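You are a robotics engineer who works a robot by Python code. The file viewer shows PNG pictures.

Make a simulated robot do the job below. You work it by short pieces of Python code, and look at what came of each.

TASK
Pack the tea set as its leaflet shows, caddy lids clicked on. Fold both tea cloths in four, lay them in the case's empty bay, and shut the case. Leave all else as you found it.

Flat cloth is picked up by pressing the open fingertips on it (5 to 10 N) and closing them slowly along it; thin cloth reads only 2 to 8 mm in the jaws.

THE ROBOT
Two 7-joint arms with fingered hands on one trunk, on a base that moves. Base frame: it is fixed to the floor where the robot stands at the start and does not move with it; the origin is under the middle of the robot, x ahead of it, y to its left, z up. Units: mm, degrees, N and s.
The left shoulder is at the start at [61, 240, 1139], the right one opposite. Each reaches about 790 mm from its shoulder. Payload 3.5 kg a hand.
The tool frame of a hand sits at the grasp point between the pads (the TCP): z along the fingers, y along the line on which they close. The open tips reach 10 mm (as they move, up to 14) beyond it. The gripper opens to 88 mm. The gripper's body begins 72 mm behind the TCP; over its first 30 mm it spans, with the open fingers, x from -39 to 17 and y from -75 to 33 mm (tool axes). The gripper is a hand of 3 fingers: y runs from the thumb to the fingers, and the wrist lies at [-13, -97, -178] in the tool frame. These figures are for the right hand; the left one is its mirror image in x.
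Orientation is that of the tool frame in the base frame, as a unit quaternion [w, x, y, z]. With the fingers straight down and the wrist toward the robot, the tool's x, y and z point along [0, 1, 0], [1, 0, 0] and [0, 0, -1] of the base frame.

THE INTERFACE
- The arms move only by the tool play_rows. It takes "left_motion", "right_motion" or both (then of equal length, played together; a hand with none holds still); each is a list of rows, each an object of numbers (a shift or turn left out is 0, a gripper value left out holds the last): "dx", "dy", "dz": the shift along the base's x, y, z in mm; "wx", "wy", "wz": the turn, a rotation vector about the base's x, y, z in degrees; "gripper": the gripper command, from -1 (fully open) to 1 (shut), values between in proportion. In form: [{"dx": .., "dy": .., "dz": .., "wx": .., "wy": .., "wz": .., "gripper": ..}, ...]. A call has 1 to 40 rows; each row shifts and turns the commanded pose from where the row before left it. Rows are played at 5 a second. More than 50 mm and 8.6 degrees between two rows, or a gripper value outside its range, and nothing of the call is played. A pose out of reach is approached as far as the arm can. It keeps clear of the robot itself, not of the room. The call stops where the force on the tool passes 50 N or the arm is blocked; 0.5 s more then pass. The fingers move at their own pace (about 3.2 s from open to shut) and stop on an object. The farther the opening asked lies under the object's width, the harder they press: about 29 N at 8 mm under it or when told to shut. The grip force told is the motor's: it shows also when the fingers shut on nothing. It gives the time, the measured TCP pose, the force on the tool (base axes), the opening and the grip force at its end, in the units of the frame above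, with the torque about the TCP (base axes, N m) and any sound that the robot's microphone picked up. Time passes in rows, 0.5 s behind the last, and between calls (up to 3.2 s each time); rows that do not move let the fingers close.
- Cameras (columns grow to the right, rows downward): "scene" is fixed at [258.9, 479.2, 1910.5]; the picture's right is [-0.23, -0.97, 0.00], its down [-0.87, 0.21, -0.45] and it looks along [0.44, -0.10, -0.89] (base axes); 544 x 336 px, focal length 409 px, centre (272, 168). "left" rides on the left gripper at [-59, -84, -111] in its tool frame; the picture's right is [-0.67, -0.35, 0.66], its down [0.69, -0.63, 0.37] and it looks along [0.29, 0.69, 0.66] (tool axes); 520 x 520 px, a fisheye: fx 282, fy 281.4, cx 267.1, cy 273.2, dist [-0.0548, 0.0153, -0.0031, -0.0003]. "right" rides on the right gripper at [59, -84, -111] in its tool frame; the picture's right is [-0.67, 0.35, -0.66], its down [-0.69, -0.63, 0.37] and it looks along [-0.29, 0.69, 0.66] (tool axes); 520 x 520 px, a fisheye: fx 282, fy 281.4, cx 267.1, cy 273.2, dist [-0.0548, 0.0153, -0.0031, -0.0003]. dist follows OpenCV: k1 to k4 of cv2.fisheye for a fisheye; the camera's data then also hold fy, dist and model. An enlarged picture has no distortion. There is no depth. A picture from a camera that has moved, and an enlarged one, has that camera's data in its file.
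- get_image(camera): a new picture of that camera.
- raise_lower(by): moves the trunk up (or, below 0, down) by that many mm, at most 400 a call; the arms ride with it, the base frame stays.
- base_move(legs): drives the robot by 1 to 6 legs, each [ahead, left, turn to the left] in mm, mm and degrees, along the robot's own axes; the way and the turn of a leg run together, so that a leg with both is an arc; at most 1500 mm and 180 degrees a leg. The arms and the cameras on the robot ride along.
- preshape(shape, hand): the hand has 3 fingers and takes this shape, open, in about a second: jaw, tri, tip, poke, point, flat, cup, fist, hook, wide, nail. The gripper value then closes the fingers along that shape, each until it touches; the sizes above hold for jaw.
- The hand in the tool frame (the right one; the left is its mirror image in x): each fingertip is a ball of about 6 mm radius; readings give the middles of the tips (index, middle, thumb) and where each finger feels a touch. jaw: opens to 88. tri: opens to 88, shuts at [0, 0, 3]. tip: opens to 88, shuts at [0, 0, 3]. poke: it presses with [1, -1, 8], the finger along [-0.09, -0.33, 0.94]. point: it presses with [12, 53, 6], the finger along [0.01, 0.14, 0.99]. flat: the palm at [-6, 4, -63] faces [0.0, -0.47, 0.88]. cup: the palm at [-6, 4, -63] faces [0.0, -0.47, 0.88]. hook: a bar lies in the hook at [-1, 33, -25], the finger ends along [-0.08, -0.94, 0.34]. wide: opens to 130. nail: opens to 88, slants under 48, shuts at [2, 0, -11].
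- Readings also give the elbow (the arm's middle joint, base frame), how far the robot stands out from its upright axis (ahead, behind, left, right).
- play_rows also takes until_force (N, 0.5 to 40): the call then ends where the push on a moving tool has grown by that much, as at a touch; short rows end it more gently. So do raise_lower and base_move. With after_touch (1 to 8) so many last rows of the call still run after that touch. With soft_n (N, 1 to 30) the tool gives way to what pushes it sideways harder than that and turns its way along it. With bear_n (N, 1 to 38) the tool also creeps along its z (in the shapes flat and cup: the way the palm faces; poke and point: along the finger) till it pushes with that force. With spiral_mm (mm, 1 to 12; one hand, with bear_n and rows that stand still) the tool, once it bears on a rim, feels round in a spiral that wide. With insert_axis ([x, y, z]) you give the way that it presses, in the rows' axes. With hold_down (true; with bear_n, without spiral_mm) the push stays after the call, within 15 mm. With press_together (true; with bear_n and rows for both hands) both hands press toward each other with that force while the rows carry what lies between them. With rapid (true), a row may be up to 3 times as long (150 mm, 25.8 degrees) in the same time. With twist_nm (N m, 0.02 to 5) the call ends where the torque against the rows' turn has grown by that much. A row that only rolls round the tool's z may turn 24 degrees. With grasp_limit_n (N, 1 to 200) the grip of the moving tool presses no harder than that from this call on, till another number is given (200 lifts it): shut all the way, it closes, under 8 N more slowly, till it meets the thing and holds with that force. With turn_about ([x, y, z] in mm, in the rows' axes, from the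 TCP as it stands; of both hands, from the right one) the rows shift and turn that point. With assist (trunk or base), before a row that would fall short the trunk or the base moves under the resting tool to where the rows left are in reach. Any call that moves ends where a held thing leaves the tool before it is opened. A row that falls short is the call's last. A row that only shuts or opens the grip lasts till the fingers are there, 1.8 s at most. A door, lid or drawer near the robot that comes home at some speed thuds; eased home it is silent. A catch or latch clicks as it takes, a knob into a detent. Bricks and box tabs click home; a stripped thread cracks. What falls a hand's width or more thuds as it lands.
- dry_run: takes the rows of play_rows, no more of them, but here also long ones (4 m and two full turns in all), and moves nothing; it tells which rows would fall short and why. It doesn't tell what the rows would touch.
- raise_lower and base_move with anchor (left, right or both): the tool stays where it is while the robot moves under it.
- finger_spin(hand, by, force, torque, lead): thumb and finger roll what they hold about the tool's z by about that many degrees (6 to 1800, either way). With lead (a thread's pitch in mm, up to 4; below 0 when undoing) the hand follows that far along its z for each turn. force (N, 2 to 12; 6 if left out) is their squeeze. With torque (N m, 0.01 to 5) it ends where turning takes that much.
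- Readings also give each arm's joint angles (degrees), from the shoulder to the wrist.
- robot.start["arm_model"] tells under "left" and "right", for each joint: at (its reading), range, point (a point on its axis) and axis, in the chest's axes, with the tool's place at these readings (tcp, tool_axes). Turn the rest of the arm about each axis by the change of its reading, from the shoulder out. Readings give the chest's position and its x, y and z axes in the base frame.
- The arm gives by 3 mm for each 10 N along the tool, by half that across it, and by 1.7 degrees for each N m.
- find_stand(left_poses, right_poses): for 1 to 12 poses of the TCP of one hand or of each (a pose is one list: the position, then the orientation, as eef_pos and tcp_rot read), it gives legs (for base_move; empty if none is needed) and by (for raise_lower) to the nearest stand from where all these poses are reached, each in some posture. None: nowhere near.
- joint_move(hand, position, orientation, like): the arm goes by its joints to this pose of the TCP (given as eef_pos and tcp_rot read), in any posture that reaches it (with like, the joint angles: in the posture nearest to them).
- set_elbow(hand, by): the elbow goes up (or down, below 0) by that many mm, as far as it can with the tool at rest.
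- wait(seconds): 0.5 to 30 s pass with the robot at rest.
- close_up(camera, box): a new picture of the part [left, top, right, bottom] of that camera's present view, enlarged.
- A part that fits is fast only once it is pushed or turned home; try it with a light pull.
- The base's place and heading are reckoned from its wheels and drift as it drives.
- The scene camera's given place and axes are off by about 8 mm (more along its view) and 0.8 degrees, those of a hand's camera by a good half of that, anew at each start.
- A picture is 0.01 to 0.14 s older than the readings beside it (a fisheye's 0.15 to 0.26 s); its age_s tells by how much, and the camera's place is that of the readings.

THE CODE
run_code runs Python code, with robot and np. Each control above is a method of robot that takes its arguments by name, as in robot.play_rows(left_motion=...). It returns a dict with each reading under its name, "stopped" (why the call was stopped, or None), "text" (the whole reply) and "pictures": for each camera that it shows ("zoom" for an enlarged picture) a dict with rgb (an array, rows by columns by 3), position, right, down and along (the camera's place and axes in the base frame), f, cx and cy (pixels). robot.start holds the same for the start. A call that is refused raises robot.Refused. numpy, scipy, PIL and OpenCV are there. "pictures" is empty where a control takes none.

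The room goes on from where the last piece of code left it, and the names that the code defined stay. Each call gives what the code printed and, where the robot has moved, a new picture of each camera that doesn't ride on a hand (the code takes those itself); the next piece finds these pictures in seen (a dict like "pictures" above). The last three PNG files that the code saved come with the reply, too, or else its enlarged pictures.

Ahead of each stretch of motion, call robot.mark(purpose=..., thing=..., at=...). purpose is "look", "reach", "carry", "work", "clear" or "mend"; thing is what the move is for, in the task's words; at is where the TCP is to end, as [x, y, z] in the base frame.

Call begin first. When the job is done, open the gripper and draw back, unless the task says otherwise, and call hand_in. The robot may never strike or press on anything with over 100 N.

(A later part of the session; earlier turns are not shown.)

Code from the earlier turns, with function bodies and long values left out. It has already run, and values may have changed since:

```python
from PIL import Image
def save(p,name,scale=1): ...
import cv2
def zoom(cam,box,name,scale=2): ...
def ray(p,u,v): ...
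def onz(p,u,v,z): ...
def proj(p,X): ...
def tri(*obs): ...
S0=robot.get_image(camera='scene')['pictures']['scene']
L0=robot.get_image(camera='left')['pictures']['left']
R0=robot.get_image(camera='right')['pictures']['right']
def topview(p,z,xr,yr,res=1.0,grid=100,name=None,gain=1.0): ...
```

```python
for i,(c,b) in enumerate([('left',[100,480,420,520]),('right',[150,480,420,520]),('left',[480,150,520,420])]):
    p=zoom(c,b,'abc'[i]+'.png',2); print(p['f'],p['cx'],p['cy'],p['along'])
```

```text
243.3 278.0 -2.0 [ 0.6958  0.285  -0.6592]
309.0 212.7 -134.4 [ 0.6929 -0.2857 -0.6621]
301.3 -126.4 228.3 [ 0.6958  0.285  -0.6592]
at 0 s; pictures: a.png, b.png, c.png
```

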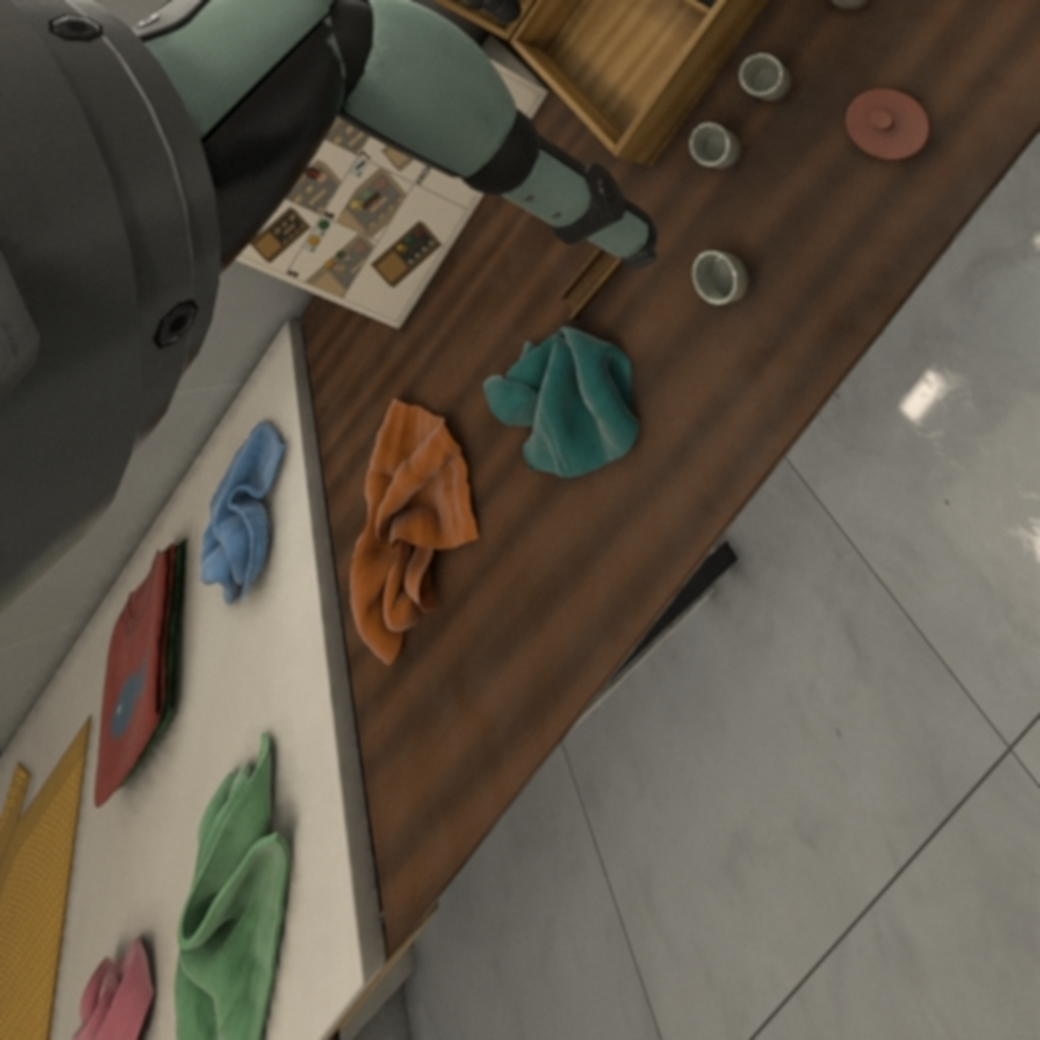

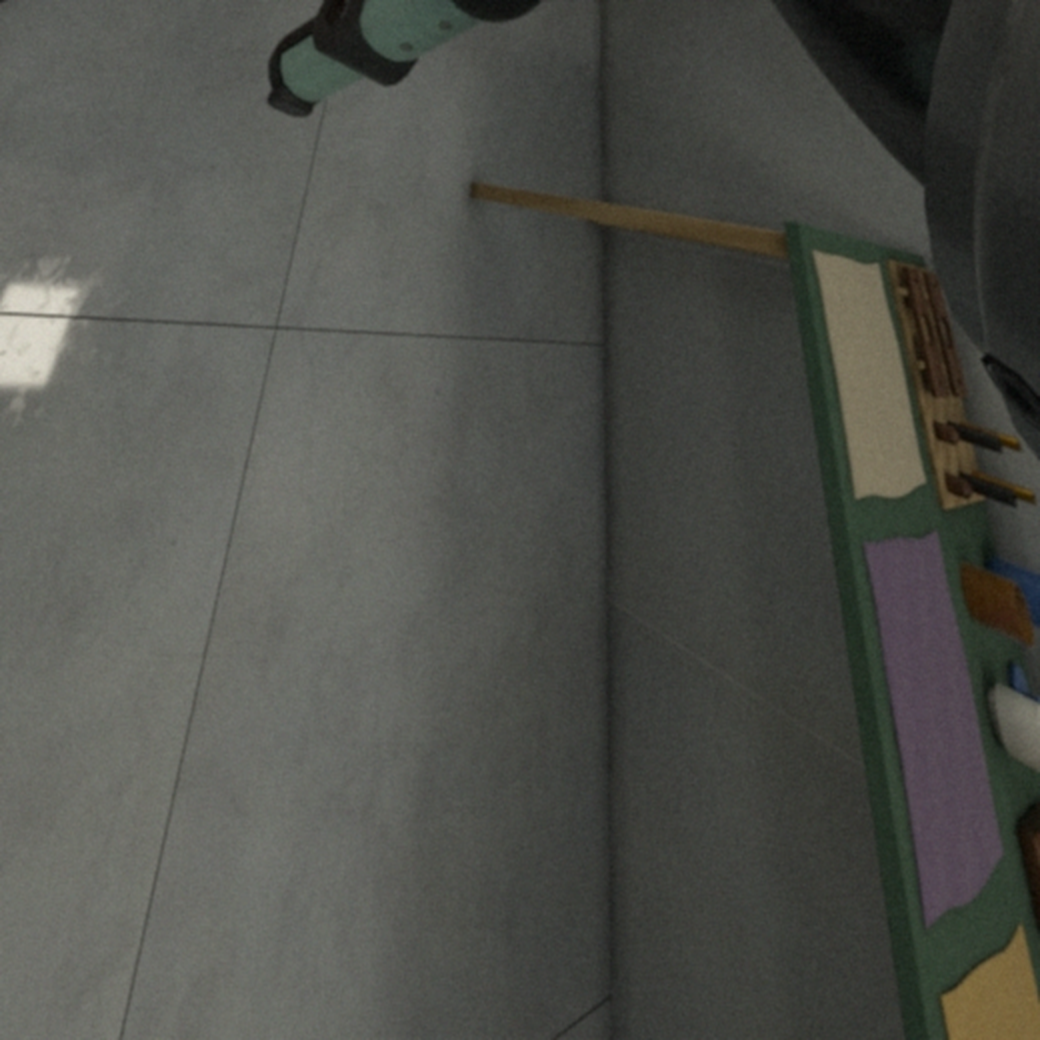

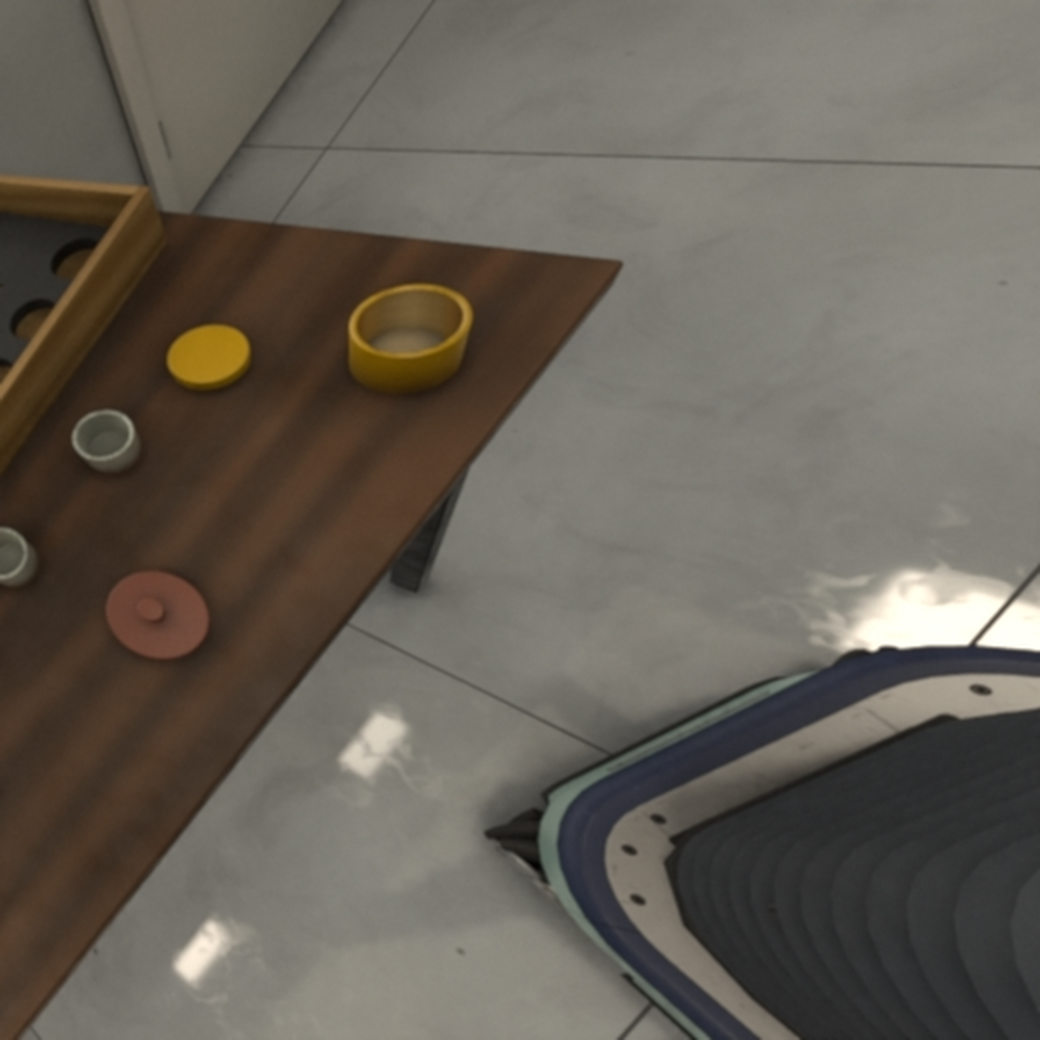

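```python
ZS=zoom('scene',[120,295,220,336],'a.png',2)
ZL=zoom('left',[225,425,315,495],'b.png',2)
ZL2=zoom('left',[170,450,250,520],'c.png',2)
```

```text
at 0 s; pictures: a.png, b.png, c.png
```

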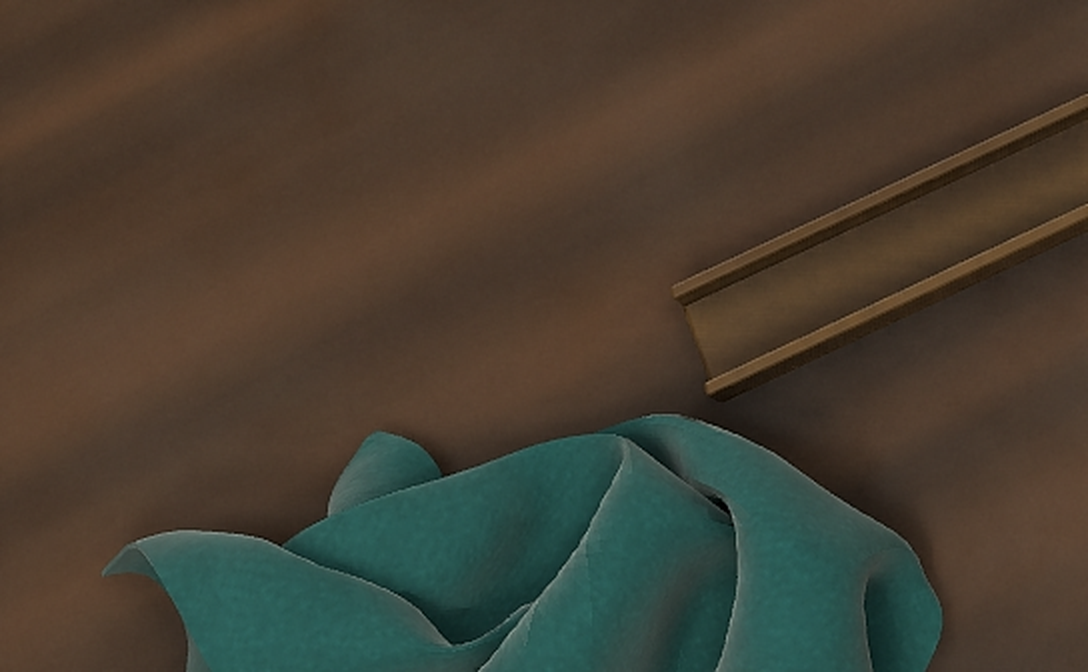

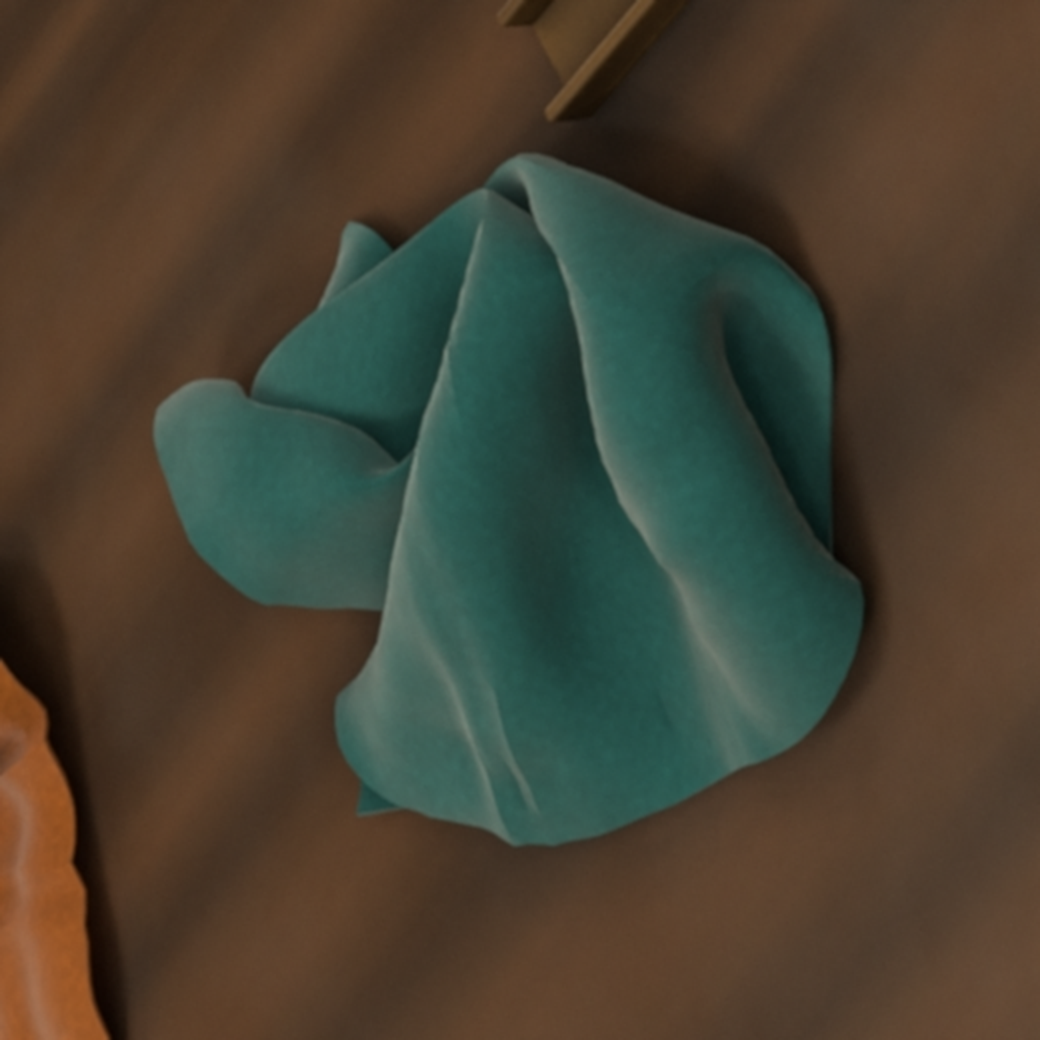

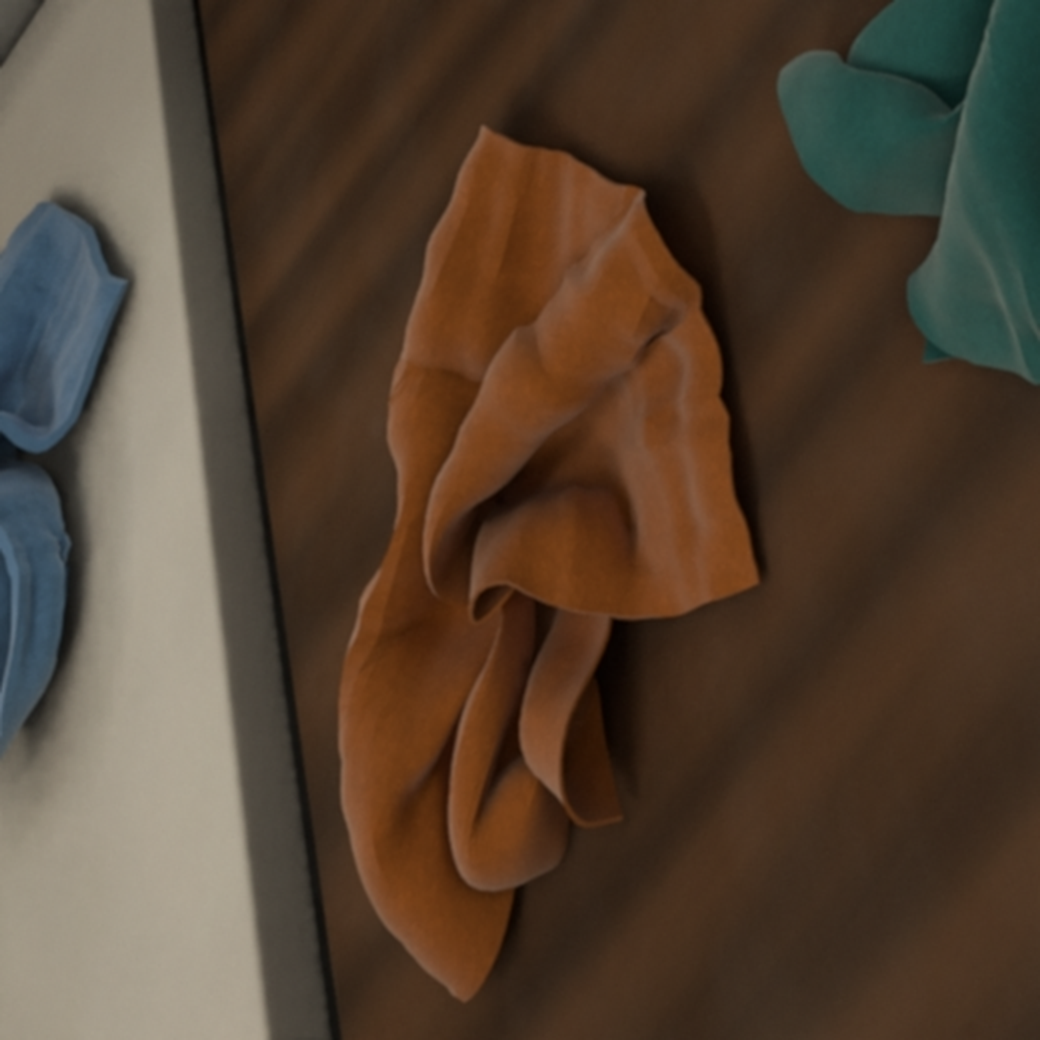

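```python
def t2(*o): return tri(*[(p,u/2,v/2) for p,u,v in o])
print('scoop corner',t2((ZS,706,385),(ZL,546,112)))
print('scoop corner2',t2((ZS,673,288),(ZL,498,14)))
print('teal vertex',t2((ZS,620,437),(ZL,484,189)))
print('teal valley',t2((ZS,455,645),(ZL,397,462)))
print('teal tip',t2((ZS,378,432),(ZL,352,223)))
print('teal dimple',t2((ZS,872,577),(ZL,720,297)))
print('teal fold',t2((ZS,730,510),(ZL,560,255)))
for uv in [(484,127),(758,582),(622,820),(464,1000)]: print(onz(ZL2,uv[0]/2,uv[1]/2,735))
```

```text
scoop corner (array([458.7, 669.5, 767.8]), [1.5, 1.5])
scoop corner2 (array([483.5, 674.4, 767.3]), [1.4, 1.4])
teal vertex (array([451.1, 690.5, 773.3]), [1.1, 1.1])
teal valley (array([412.8, 733. , 781. ]), [0.7, 0.7])
teal tip (array([469. , 752. , 753.9]), [1.5, 1.5])
teal dimple (array([405.5, 636. , 773.5]), [0.9, 0.9])
teal fold (array([426.8, 664.9, 785.6]), [0.6, 0.6])
[ 518.35784019 1047.31022814  735.        ]
[339.18065276 918.54587294 735.        ]
[ 303.86579139 1007.75120278  735.        ]
[ 283.14534618 1107.83457395  735.        ]
at 0 s; pictures: none, as the robot has not moved
```

```python
for i,(c,b) in enumerate([('left',[360,10,510,160]),('right',[10,10,130,130]),('left',[400,100,520,260])]):
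    p=zoom(c,b,'abc'[i]+'.png',2); print(p['f'],p['cx'],p['cy'],p['along'])
```

```text
292.9 -108.3 627.9 [ 0.6958  0.285  -0.6592]
338.4 725.5 725.5 [ 0.6929 -0.2857 -0.6621]
248.5 -13.0 532.6 [ 0.6958  0.285  -0.6592]
at 0 s; pictures: a.png, b.png, c.png
```

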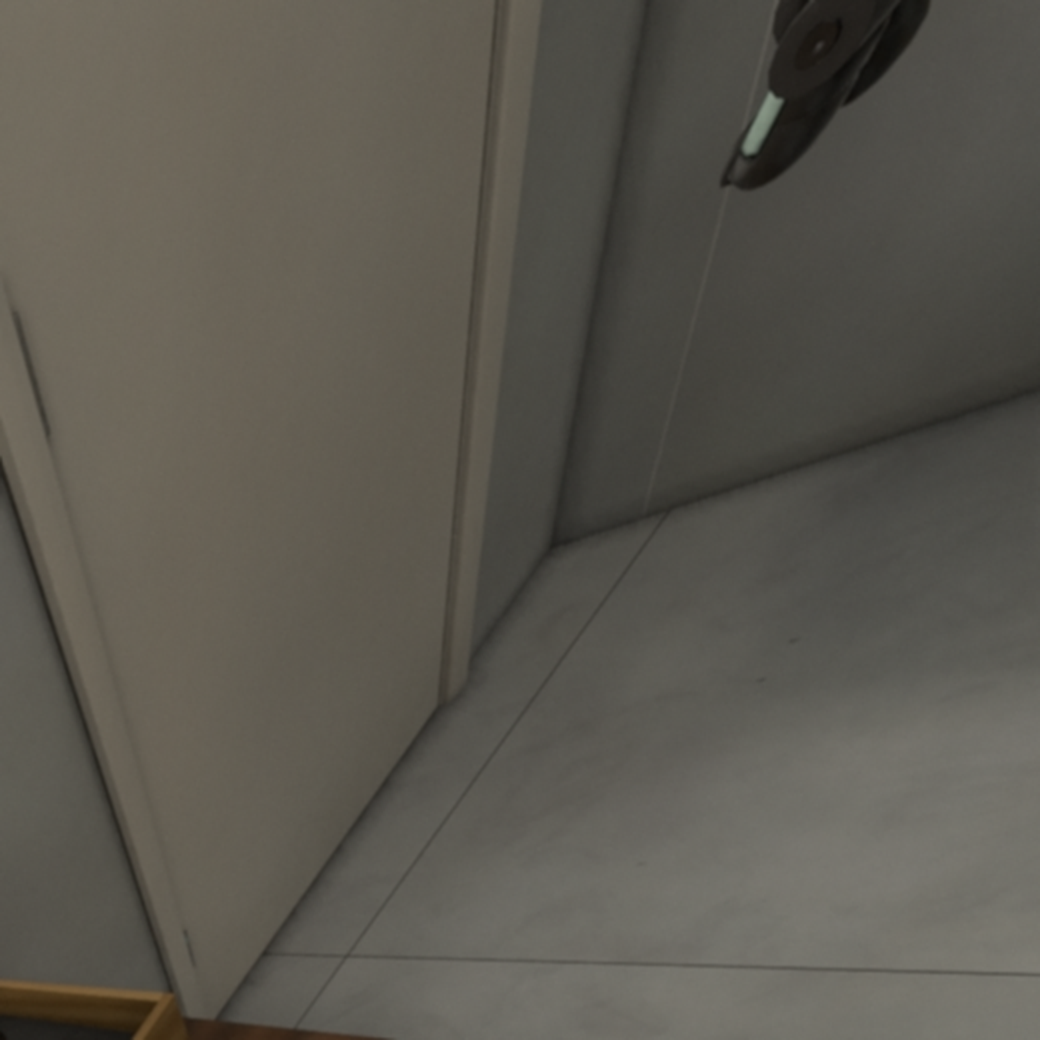

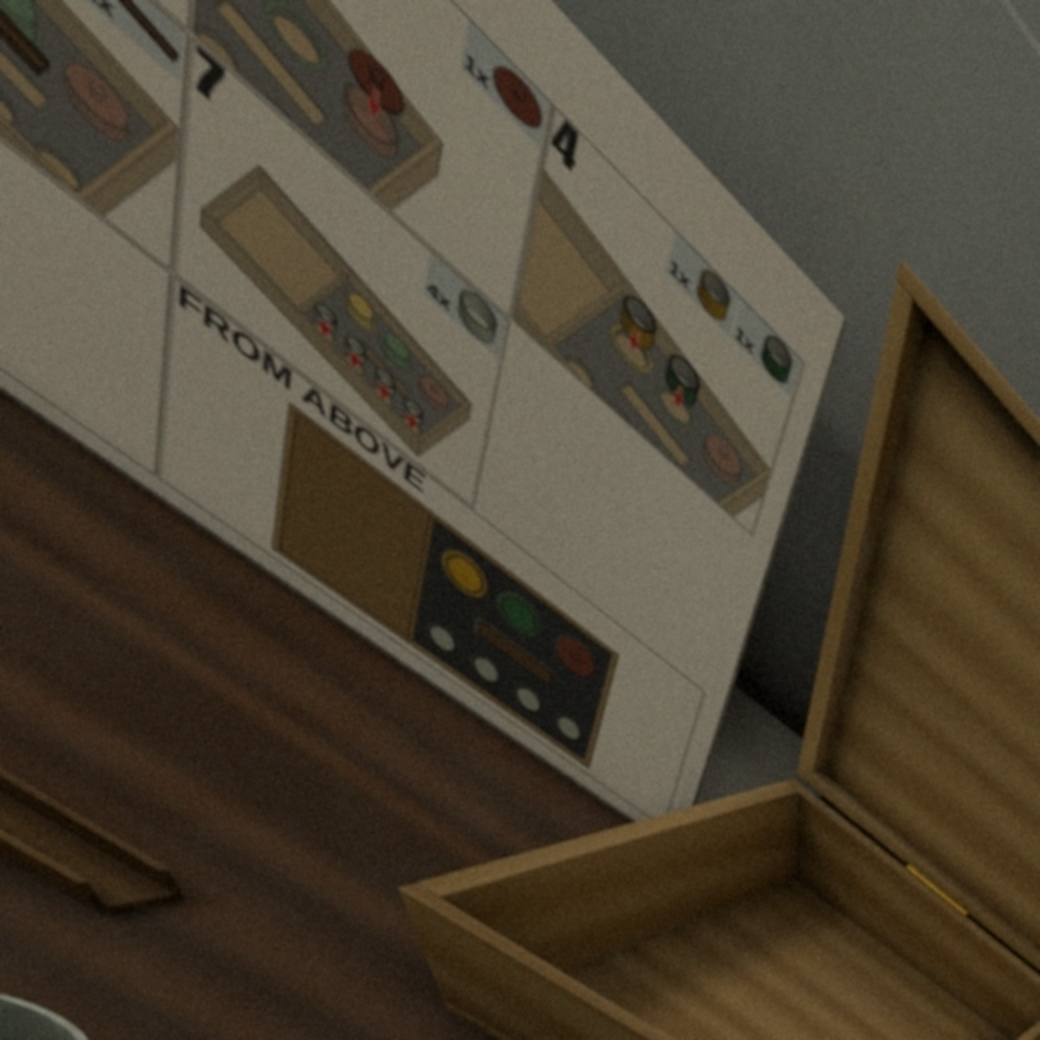

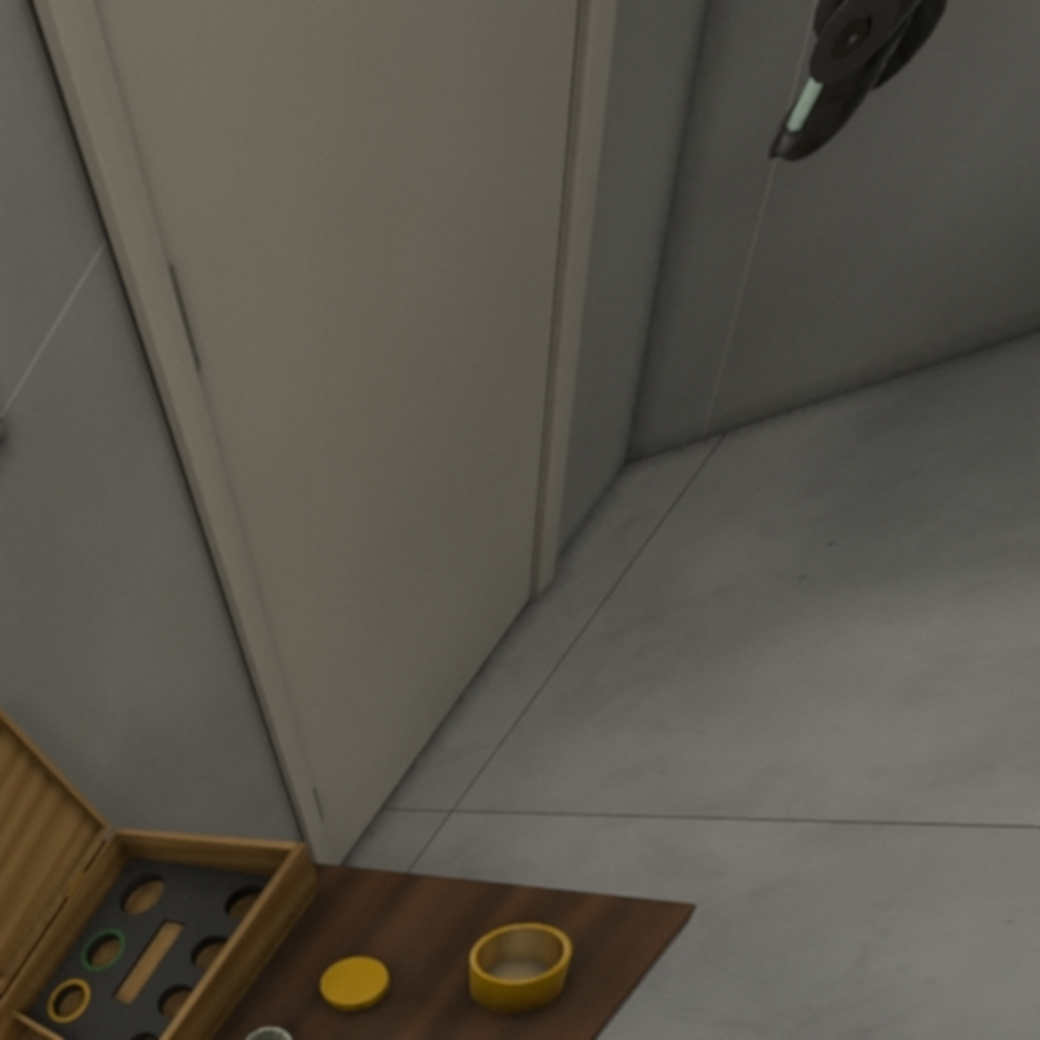

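```python
robot.mark(purpose='look',thing='pot and green caddy (search the room)',at=[-430,250,1155])
r=robot.base_move(legs=[[-60,0,105]]); print(r['text'])
L1=robot.get_image(camera='left')['pictures']['left']; R1=robot.get_image(camera='right')['pictures']['right']
def view(p,az,el,fov=110,size=(900,700),name=None,gain=1.3):
    a=np.radians(az);e=np.radians(el)
    al=np.array([np.cos(e)*np.cos(a),np.cos(e)*np.sin(a),np.sin(e)]); ri=np.array([np.sin(a),-np.cos(a),0]); do=np.cross(al,ri)
    f=size[0]/2/np.tan(np.radians(fov/2)); U,V=np.meshgrid(np.arange(size[0])-size[0]/2,np.arange(size[1])-size[1]/2)
    D=al*f+U[...,None]*ri+V[...,None]*do
    uv=proj(p,D.reshape(-1,3)+p['position']).astype(np.float32)
    im=cv2.remap(np.asarray(p['rgb']).astype(np.uint8),uv[:,0].reshape(U.shape),uv[:,1].reshape(U.shape),cv2.INTER_CUBIC)
    im=np.clip(im*gain,0,255).astype(np.uint8)
    if name: Image.fromarray(im).save(name)
    return dict(rgb=im,position=p['position'],right=ri,down=do,along=al,f=f,cx=size[0]/2,cy=size[1]/2)
save(L1,'a.png',2); save(R1,'b.png',2)
```

```text
time_s: 4.9
left_eef_pos: [-459.5, 250.3, 1155.3]
left_tcp_rot: [-0.001, -0.132, 0.991, 0.0]
left_force: [0.0, 0.9, -1.0]
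left_wrist_torque: [0.08, -0.13, -0.01]
left_finger_gap: 87.6
left_grip_force: 0.0
left_shape: jaw
left_fingertips: [[-5.3, 48.9, 2.0], [8.3, 50.9, 2.8], [-0.1, -49.7, 1.5]]
left_joint angles: [21.1, 102.9, 24.1, 125.0, 127.4, -101.6, 76.5]
left_elbow: [-568.0, -83.0, 1222.0]
right_eef_pos: [-151.8, 346.3, 1150.8]
right_tcp_rot: [0.001, -0.133, 0.991, -0.002]
right_force: [-0.1, -0.4, -1.1]
right_wrist_torque: [0.04, 0.08, -0.05]
right_finger_gap: 87.6
right_grip_force: 0.1
right_shape: jaw
right_fingertips: [[5.3, 48.9, 1.8], [-9.4, 50.1, 3.1], [-0.1, -49.7, 0.7]]
right_joint angles: [133.5, 45.8, -82.0, 114.7, -120.9, 102.7, -113.7]
right_elbow: [165.0, 325.0, 1358.0]
trunk travel left (down, up): [-220.0, 234.0]
robot x, y, heading: [-35.7, -42.2, 105.3]
stands out: [470.0, 250.0, 600.0, 340.0]
chest position: [-37.9, -25.1, 1143.0]
chest axes: [[-0.261, 0.9539, -0.1483], [-0.9645, -0.2641, -0.0012], [-0.0403, 0.1427, 0.9889]]
at 5 s; pictures: scene, a.png, b.png
```

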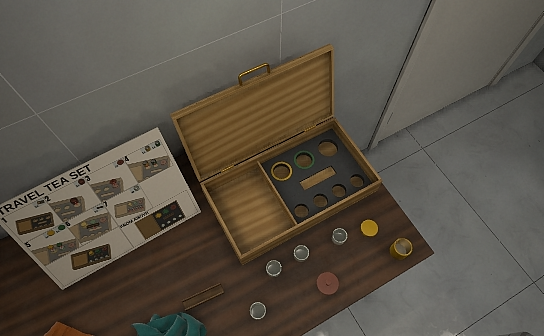

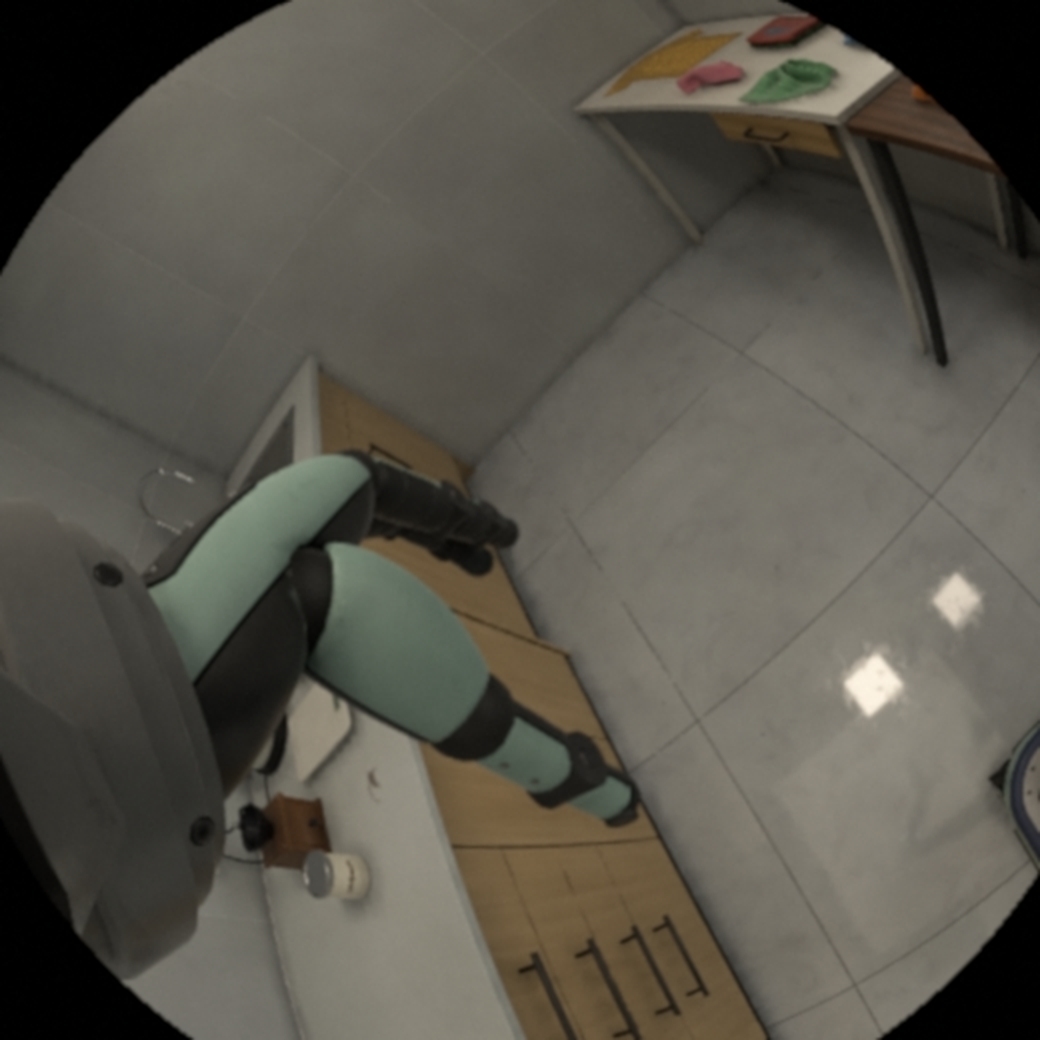

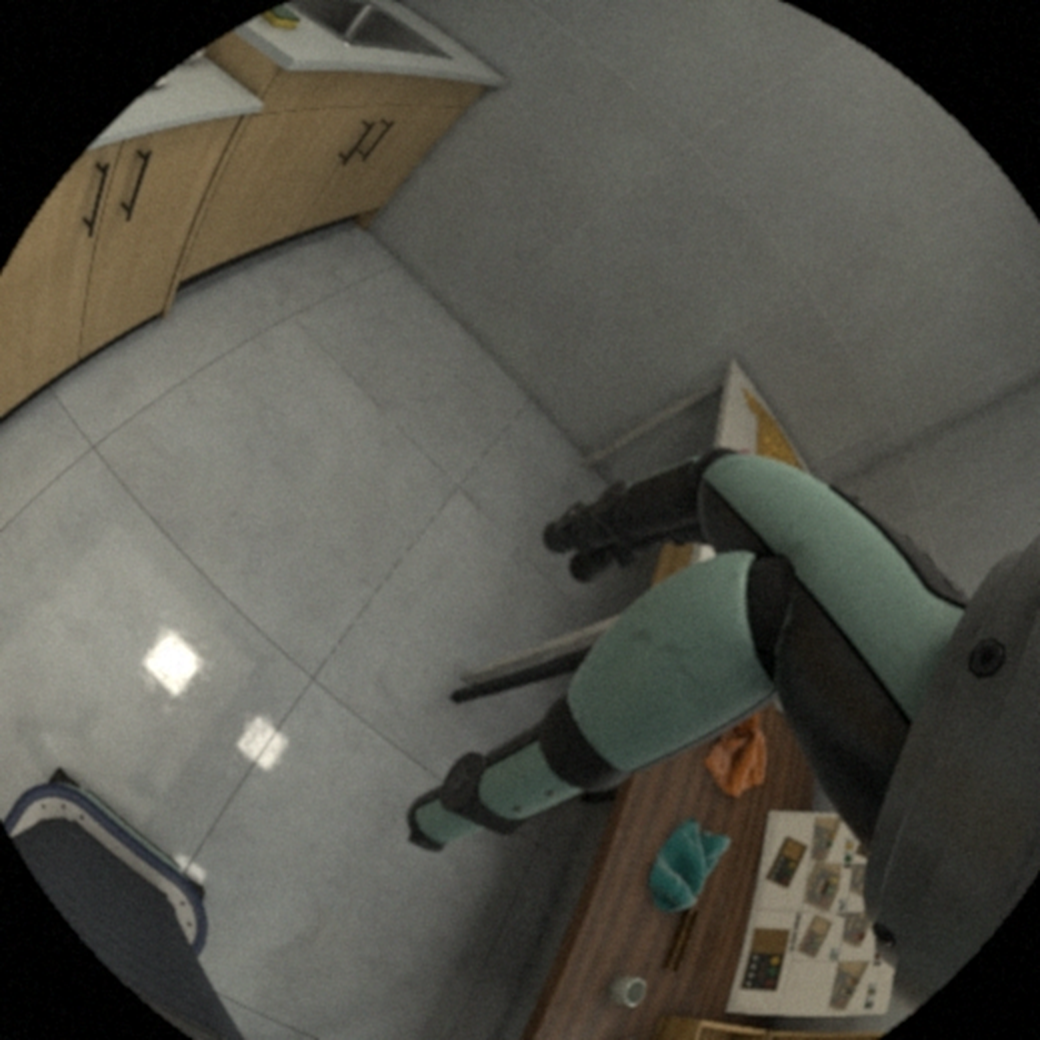

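```python
Z1=zoom('left',[90,400,330,520],'a.png',2)
Z2=zoom('right',[20,0,220,120],'b.png',2)
S1=robot.get_image(camera='scene')['pictures']['scene']
Z3=zoom('left',[100,330,200,460],'c.png',2)
```

```text
at 5 s; pictures: a.png, b.png, c.png
```

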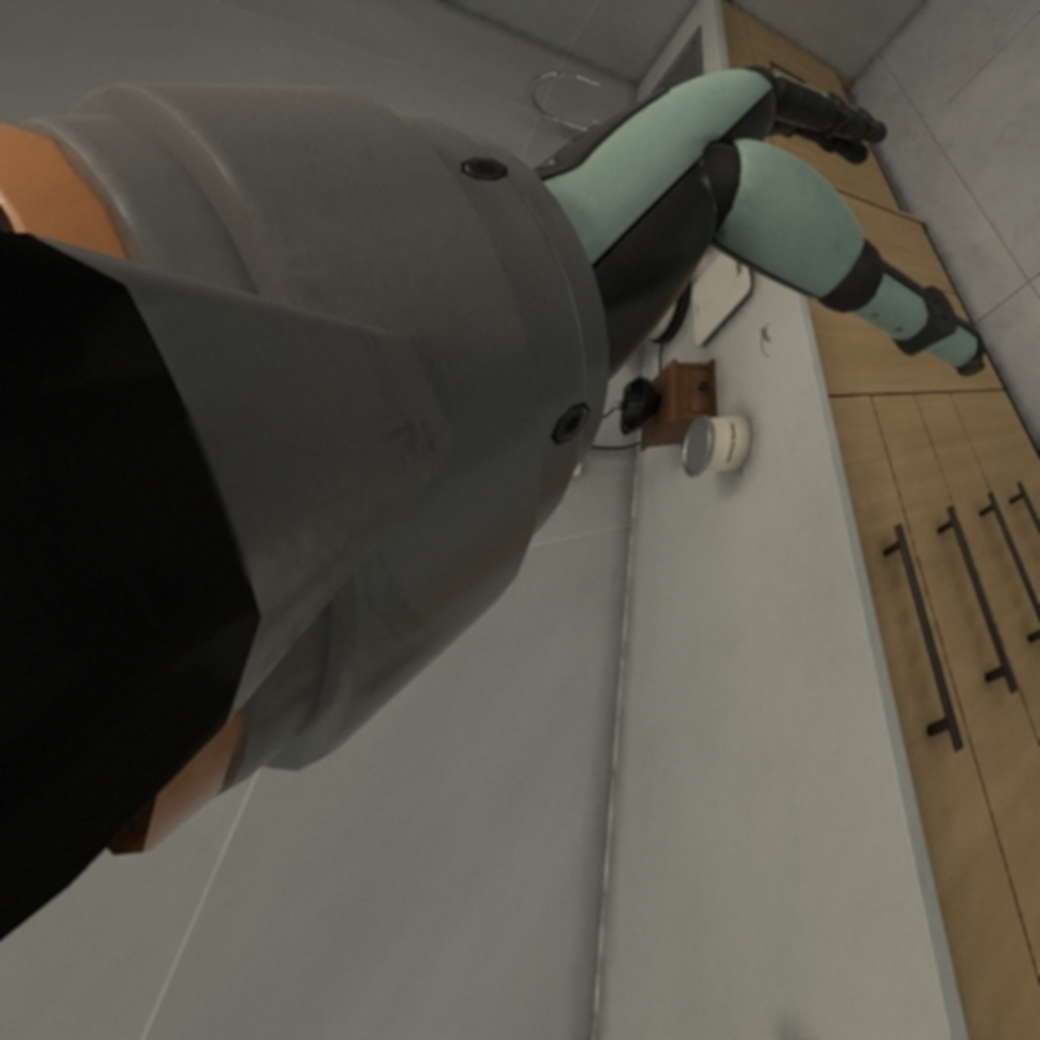

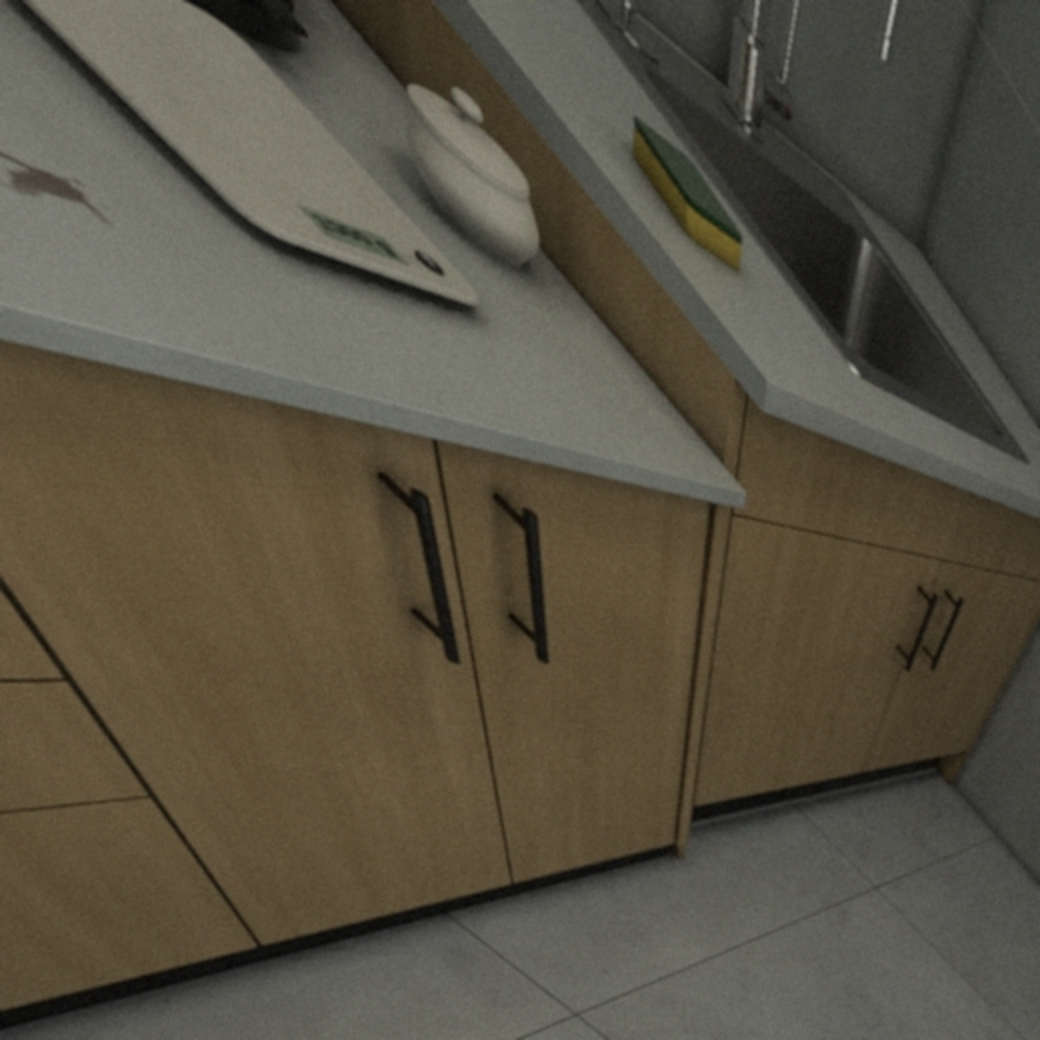

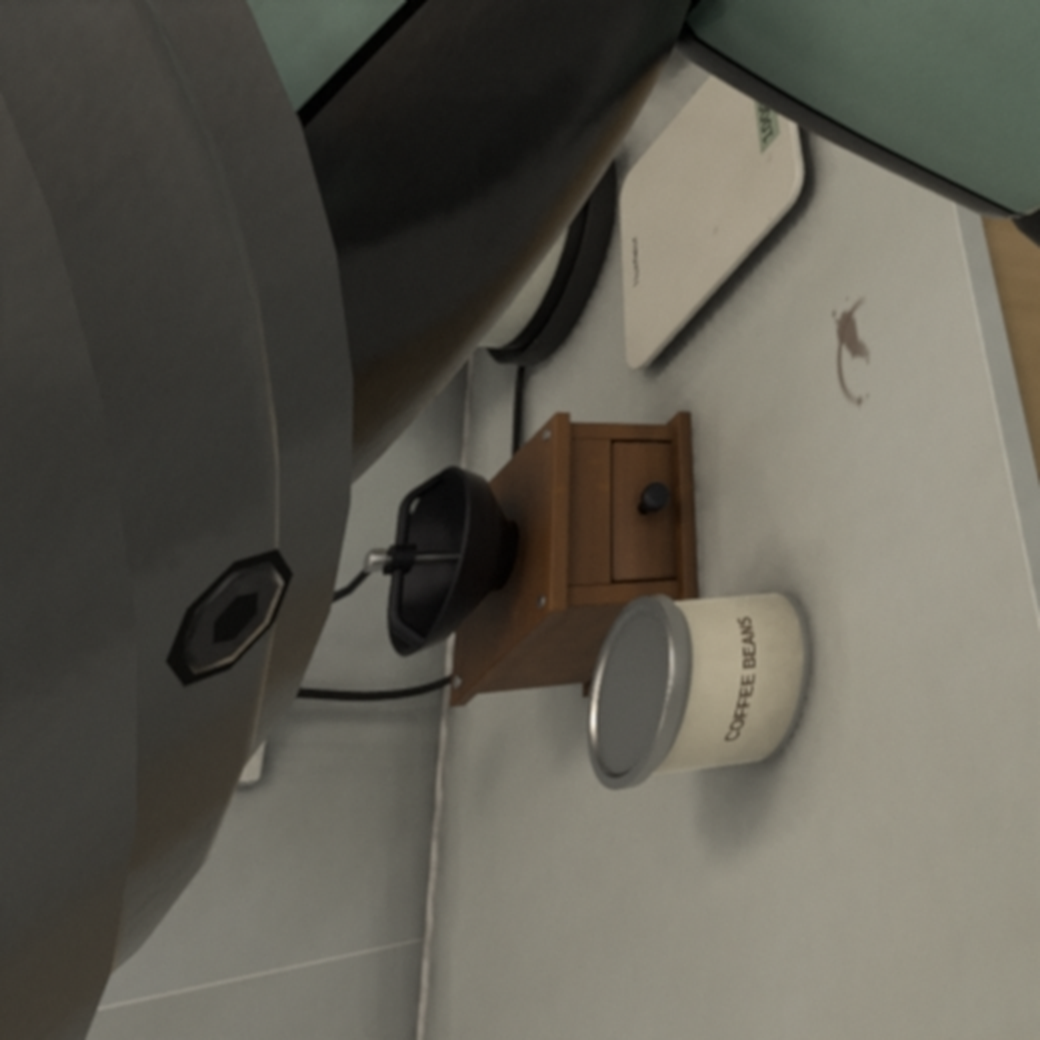

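```python
for uv in [(770,1036),(660,836),(570,655),(470,475)]: print(onz(L1,uv[0]/2,uv[1]/2,0).round())
for uv in [(0,418),(170,310),(360,222)]: print(onz(R1,uv[0]/2,uv[1]/2,0).round())
for z in (750,800,850,900): print(z,onz(L1,522/2,1036/2,z).round(),onz(L1,420/2,745/2,z).round(),onz(R1,262/2,104/2,z).round(),onz(R1,90/2,148/2,z).round())
print(tri((L1,375/2,776/2),(Z2,45/2,183/2)))
```

```text
[-895. -314.    0.]
[-1065.   295.     0.]
[-1213.   889.     0.]
[-1510.  1868.     0.]
[-1074.   323.     0.]
[-1223.   918.     0.]
[-1516.  1884.     0.]
750 [-902.   -2.  750.] [-1015.   447.   750.] [-1146.   882.   750.] [-1015.   489.   750.]
800 [-851.   17.  800.] [-954.  422.  800.] [-1052.   821.   800.] [-934.  466.  800.]
850 [-801.   35.  850.] [-892.  397.  850.] [-959.  759.  850.] [-853.  442.  850.]
900 [-750.   53.  900.] [-831.  371.  900.] [-865.  697.  900.] [-772.  419.  900.]
(array([-1113.7,   416.1,   767.6]), [2.2, 2.2])
at 5 s; pictures: none, as the robot has not moved
```

```python
robot.mark(purpose='look',thing='pot and green caddy (search the room)',at=[-300,-480,1155])
r=robot.base_move(legs=[[0,0,91]]); print(r['robot x, y, heading'],r['stopped'])
L2=robot.get_image(camera='left')['pictures']['left']; R2=robot.get_image(camera='right')['pictures']['right']
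save(L2,'a.png',2); save(R2,'b.png',2)
```

```text
[-33.5, -42.2, -166.2] None
at 9 s; pictures: scene, a.png, b.png
```

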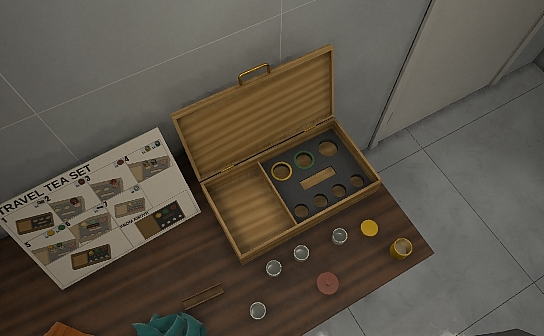

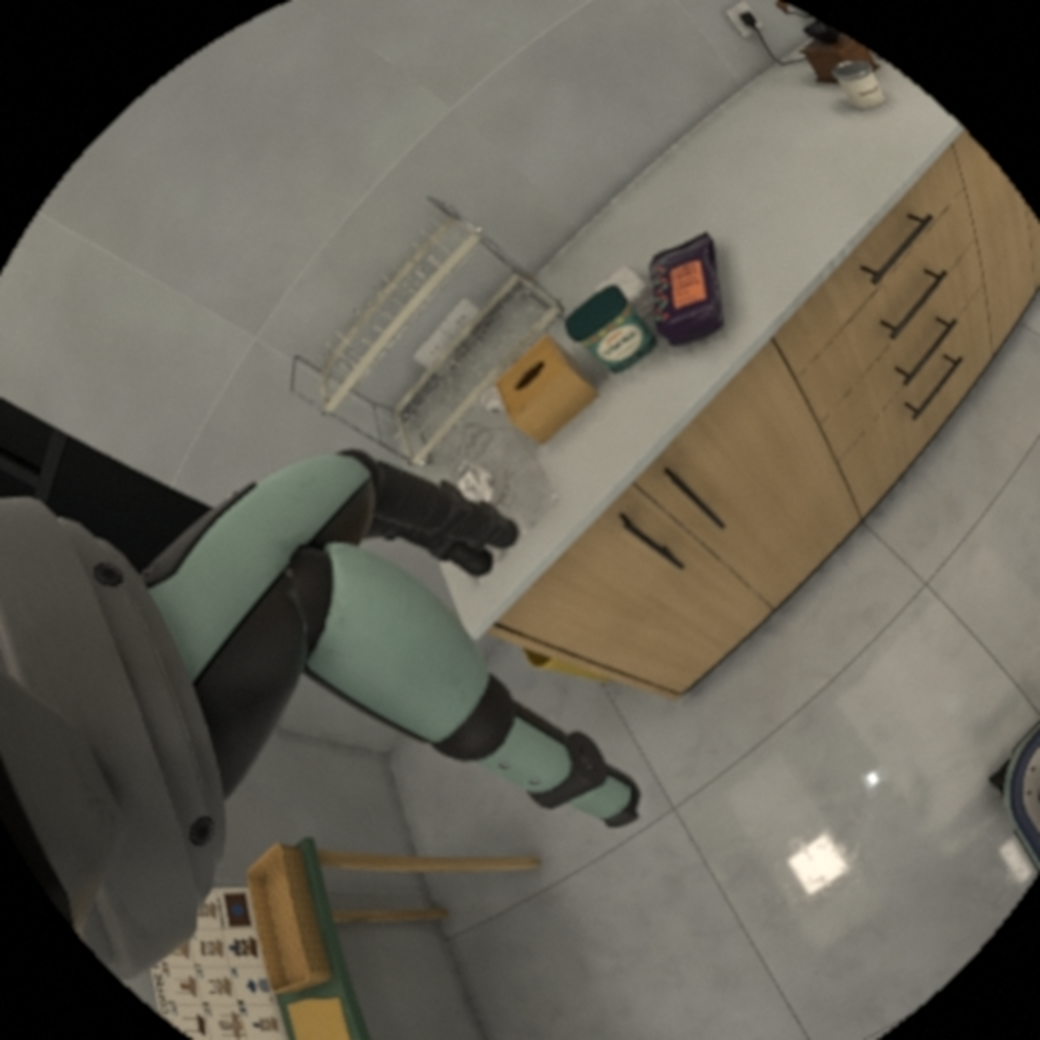

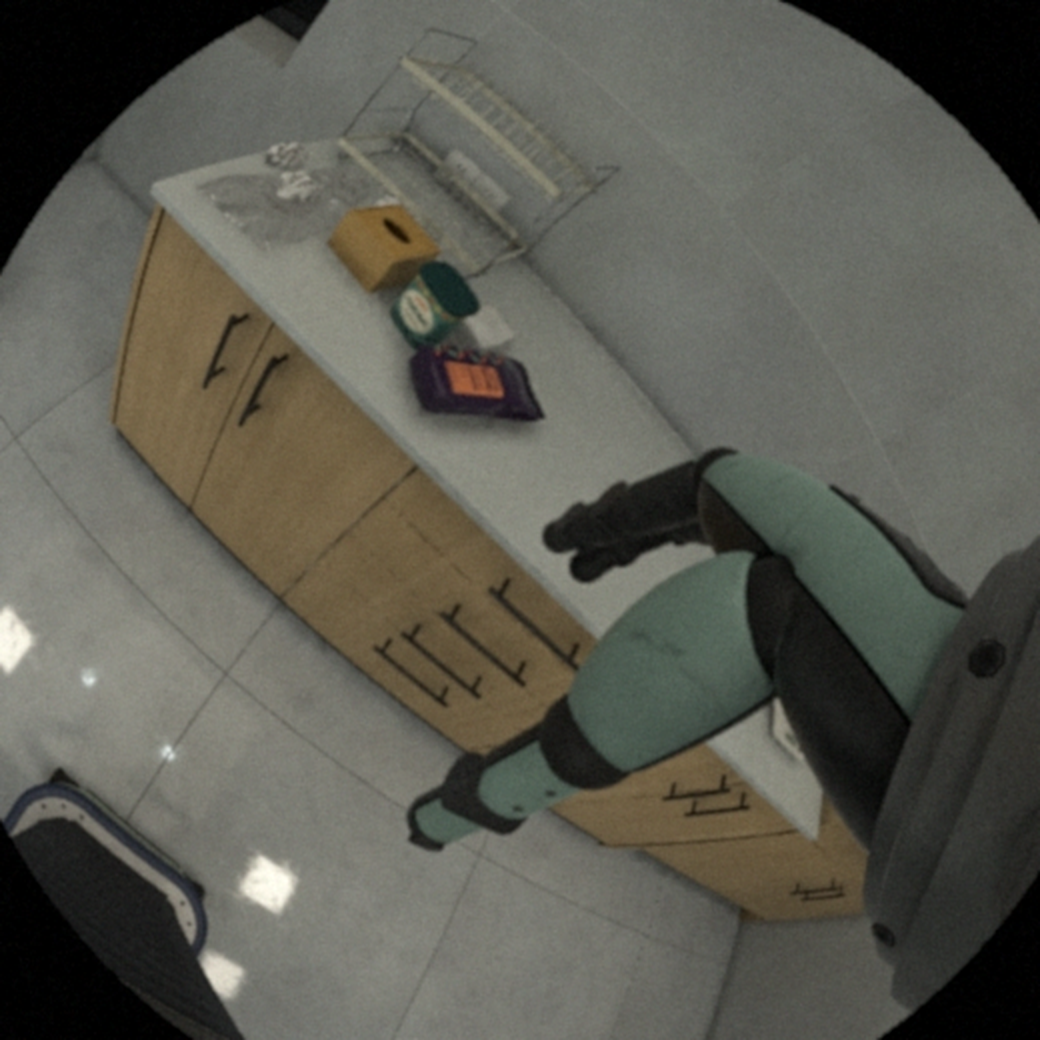

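```python
Z1=zoom('left',[60,400,220,520],'a.png',2)
Z2=zoom('left',[190,90,380,290],'b.png',2)
Z3=zoom('right',[0,0,190,150],'c.png',2)
```

```text
at 9 s; pictures: a.png, b.png, c.png
```

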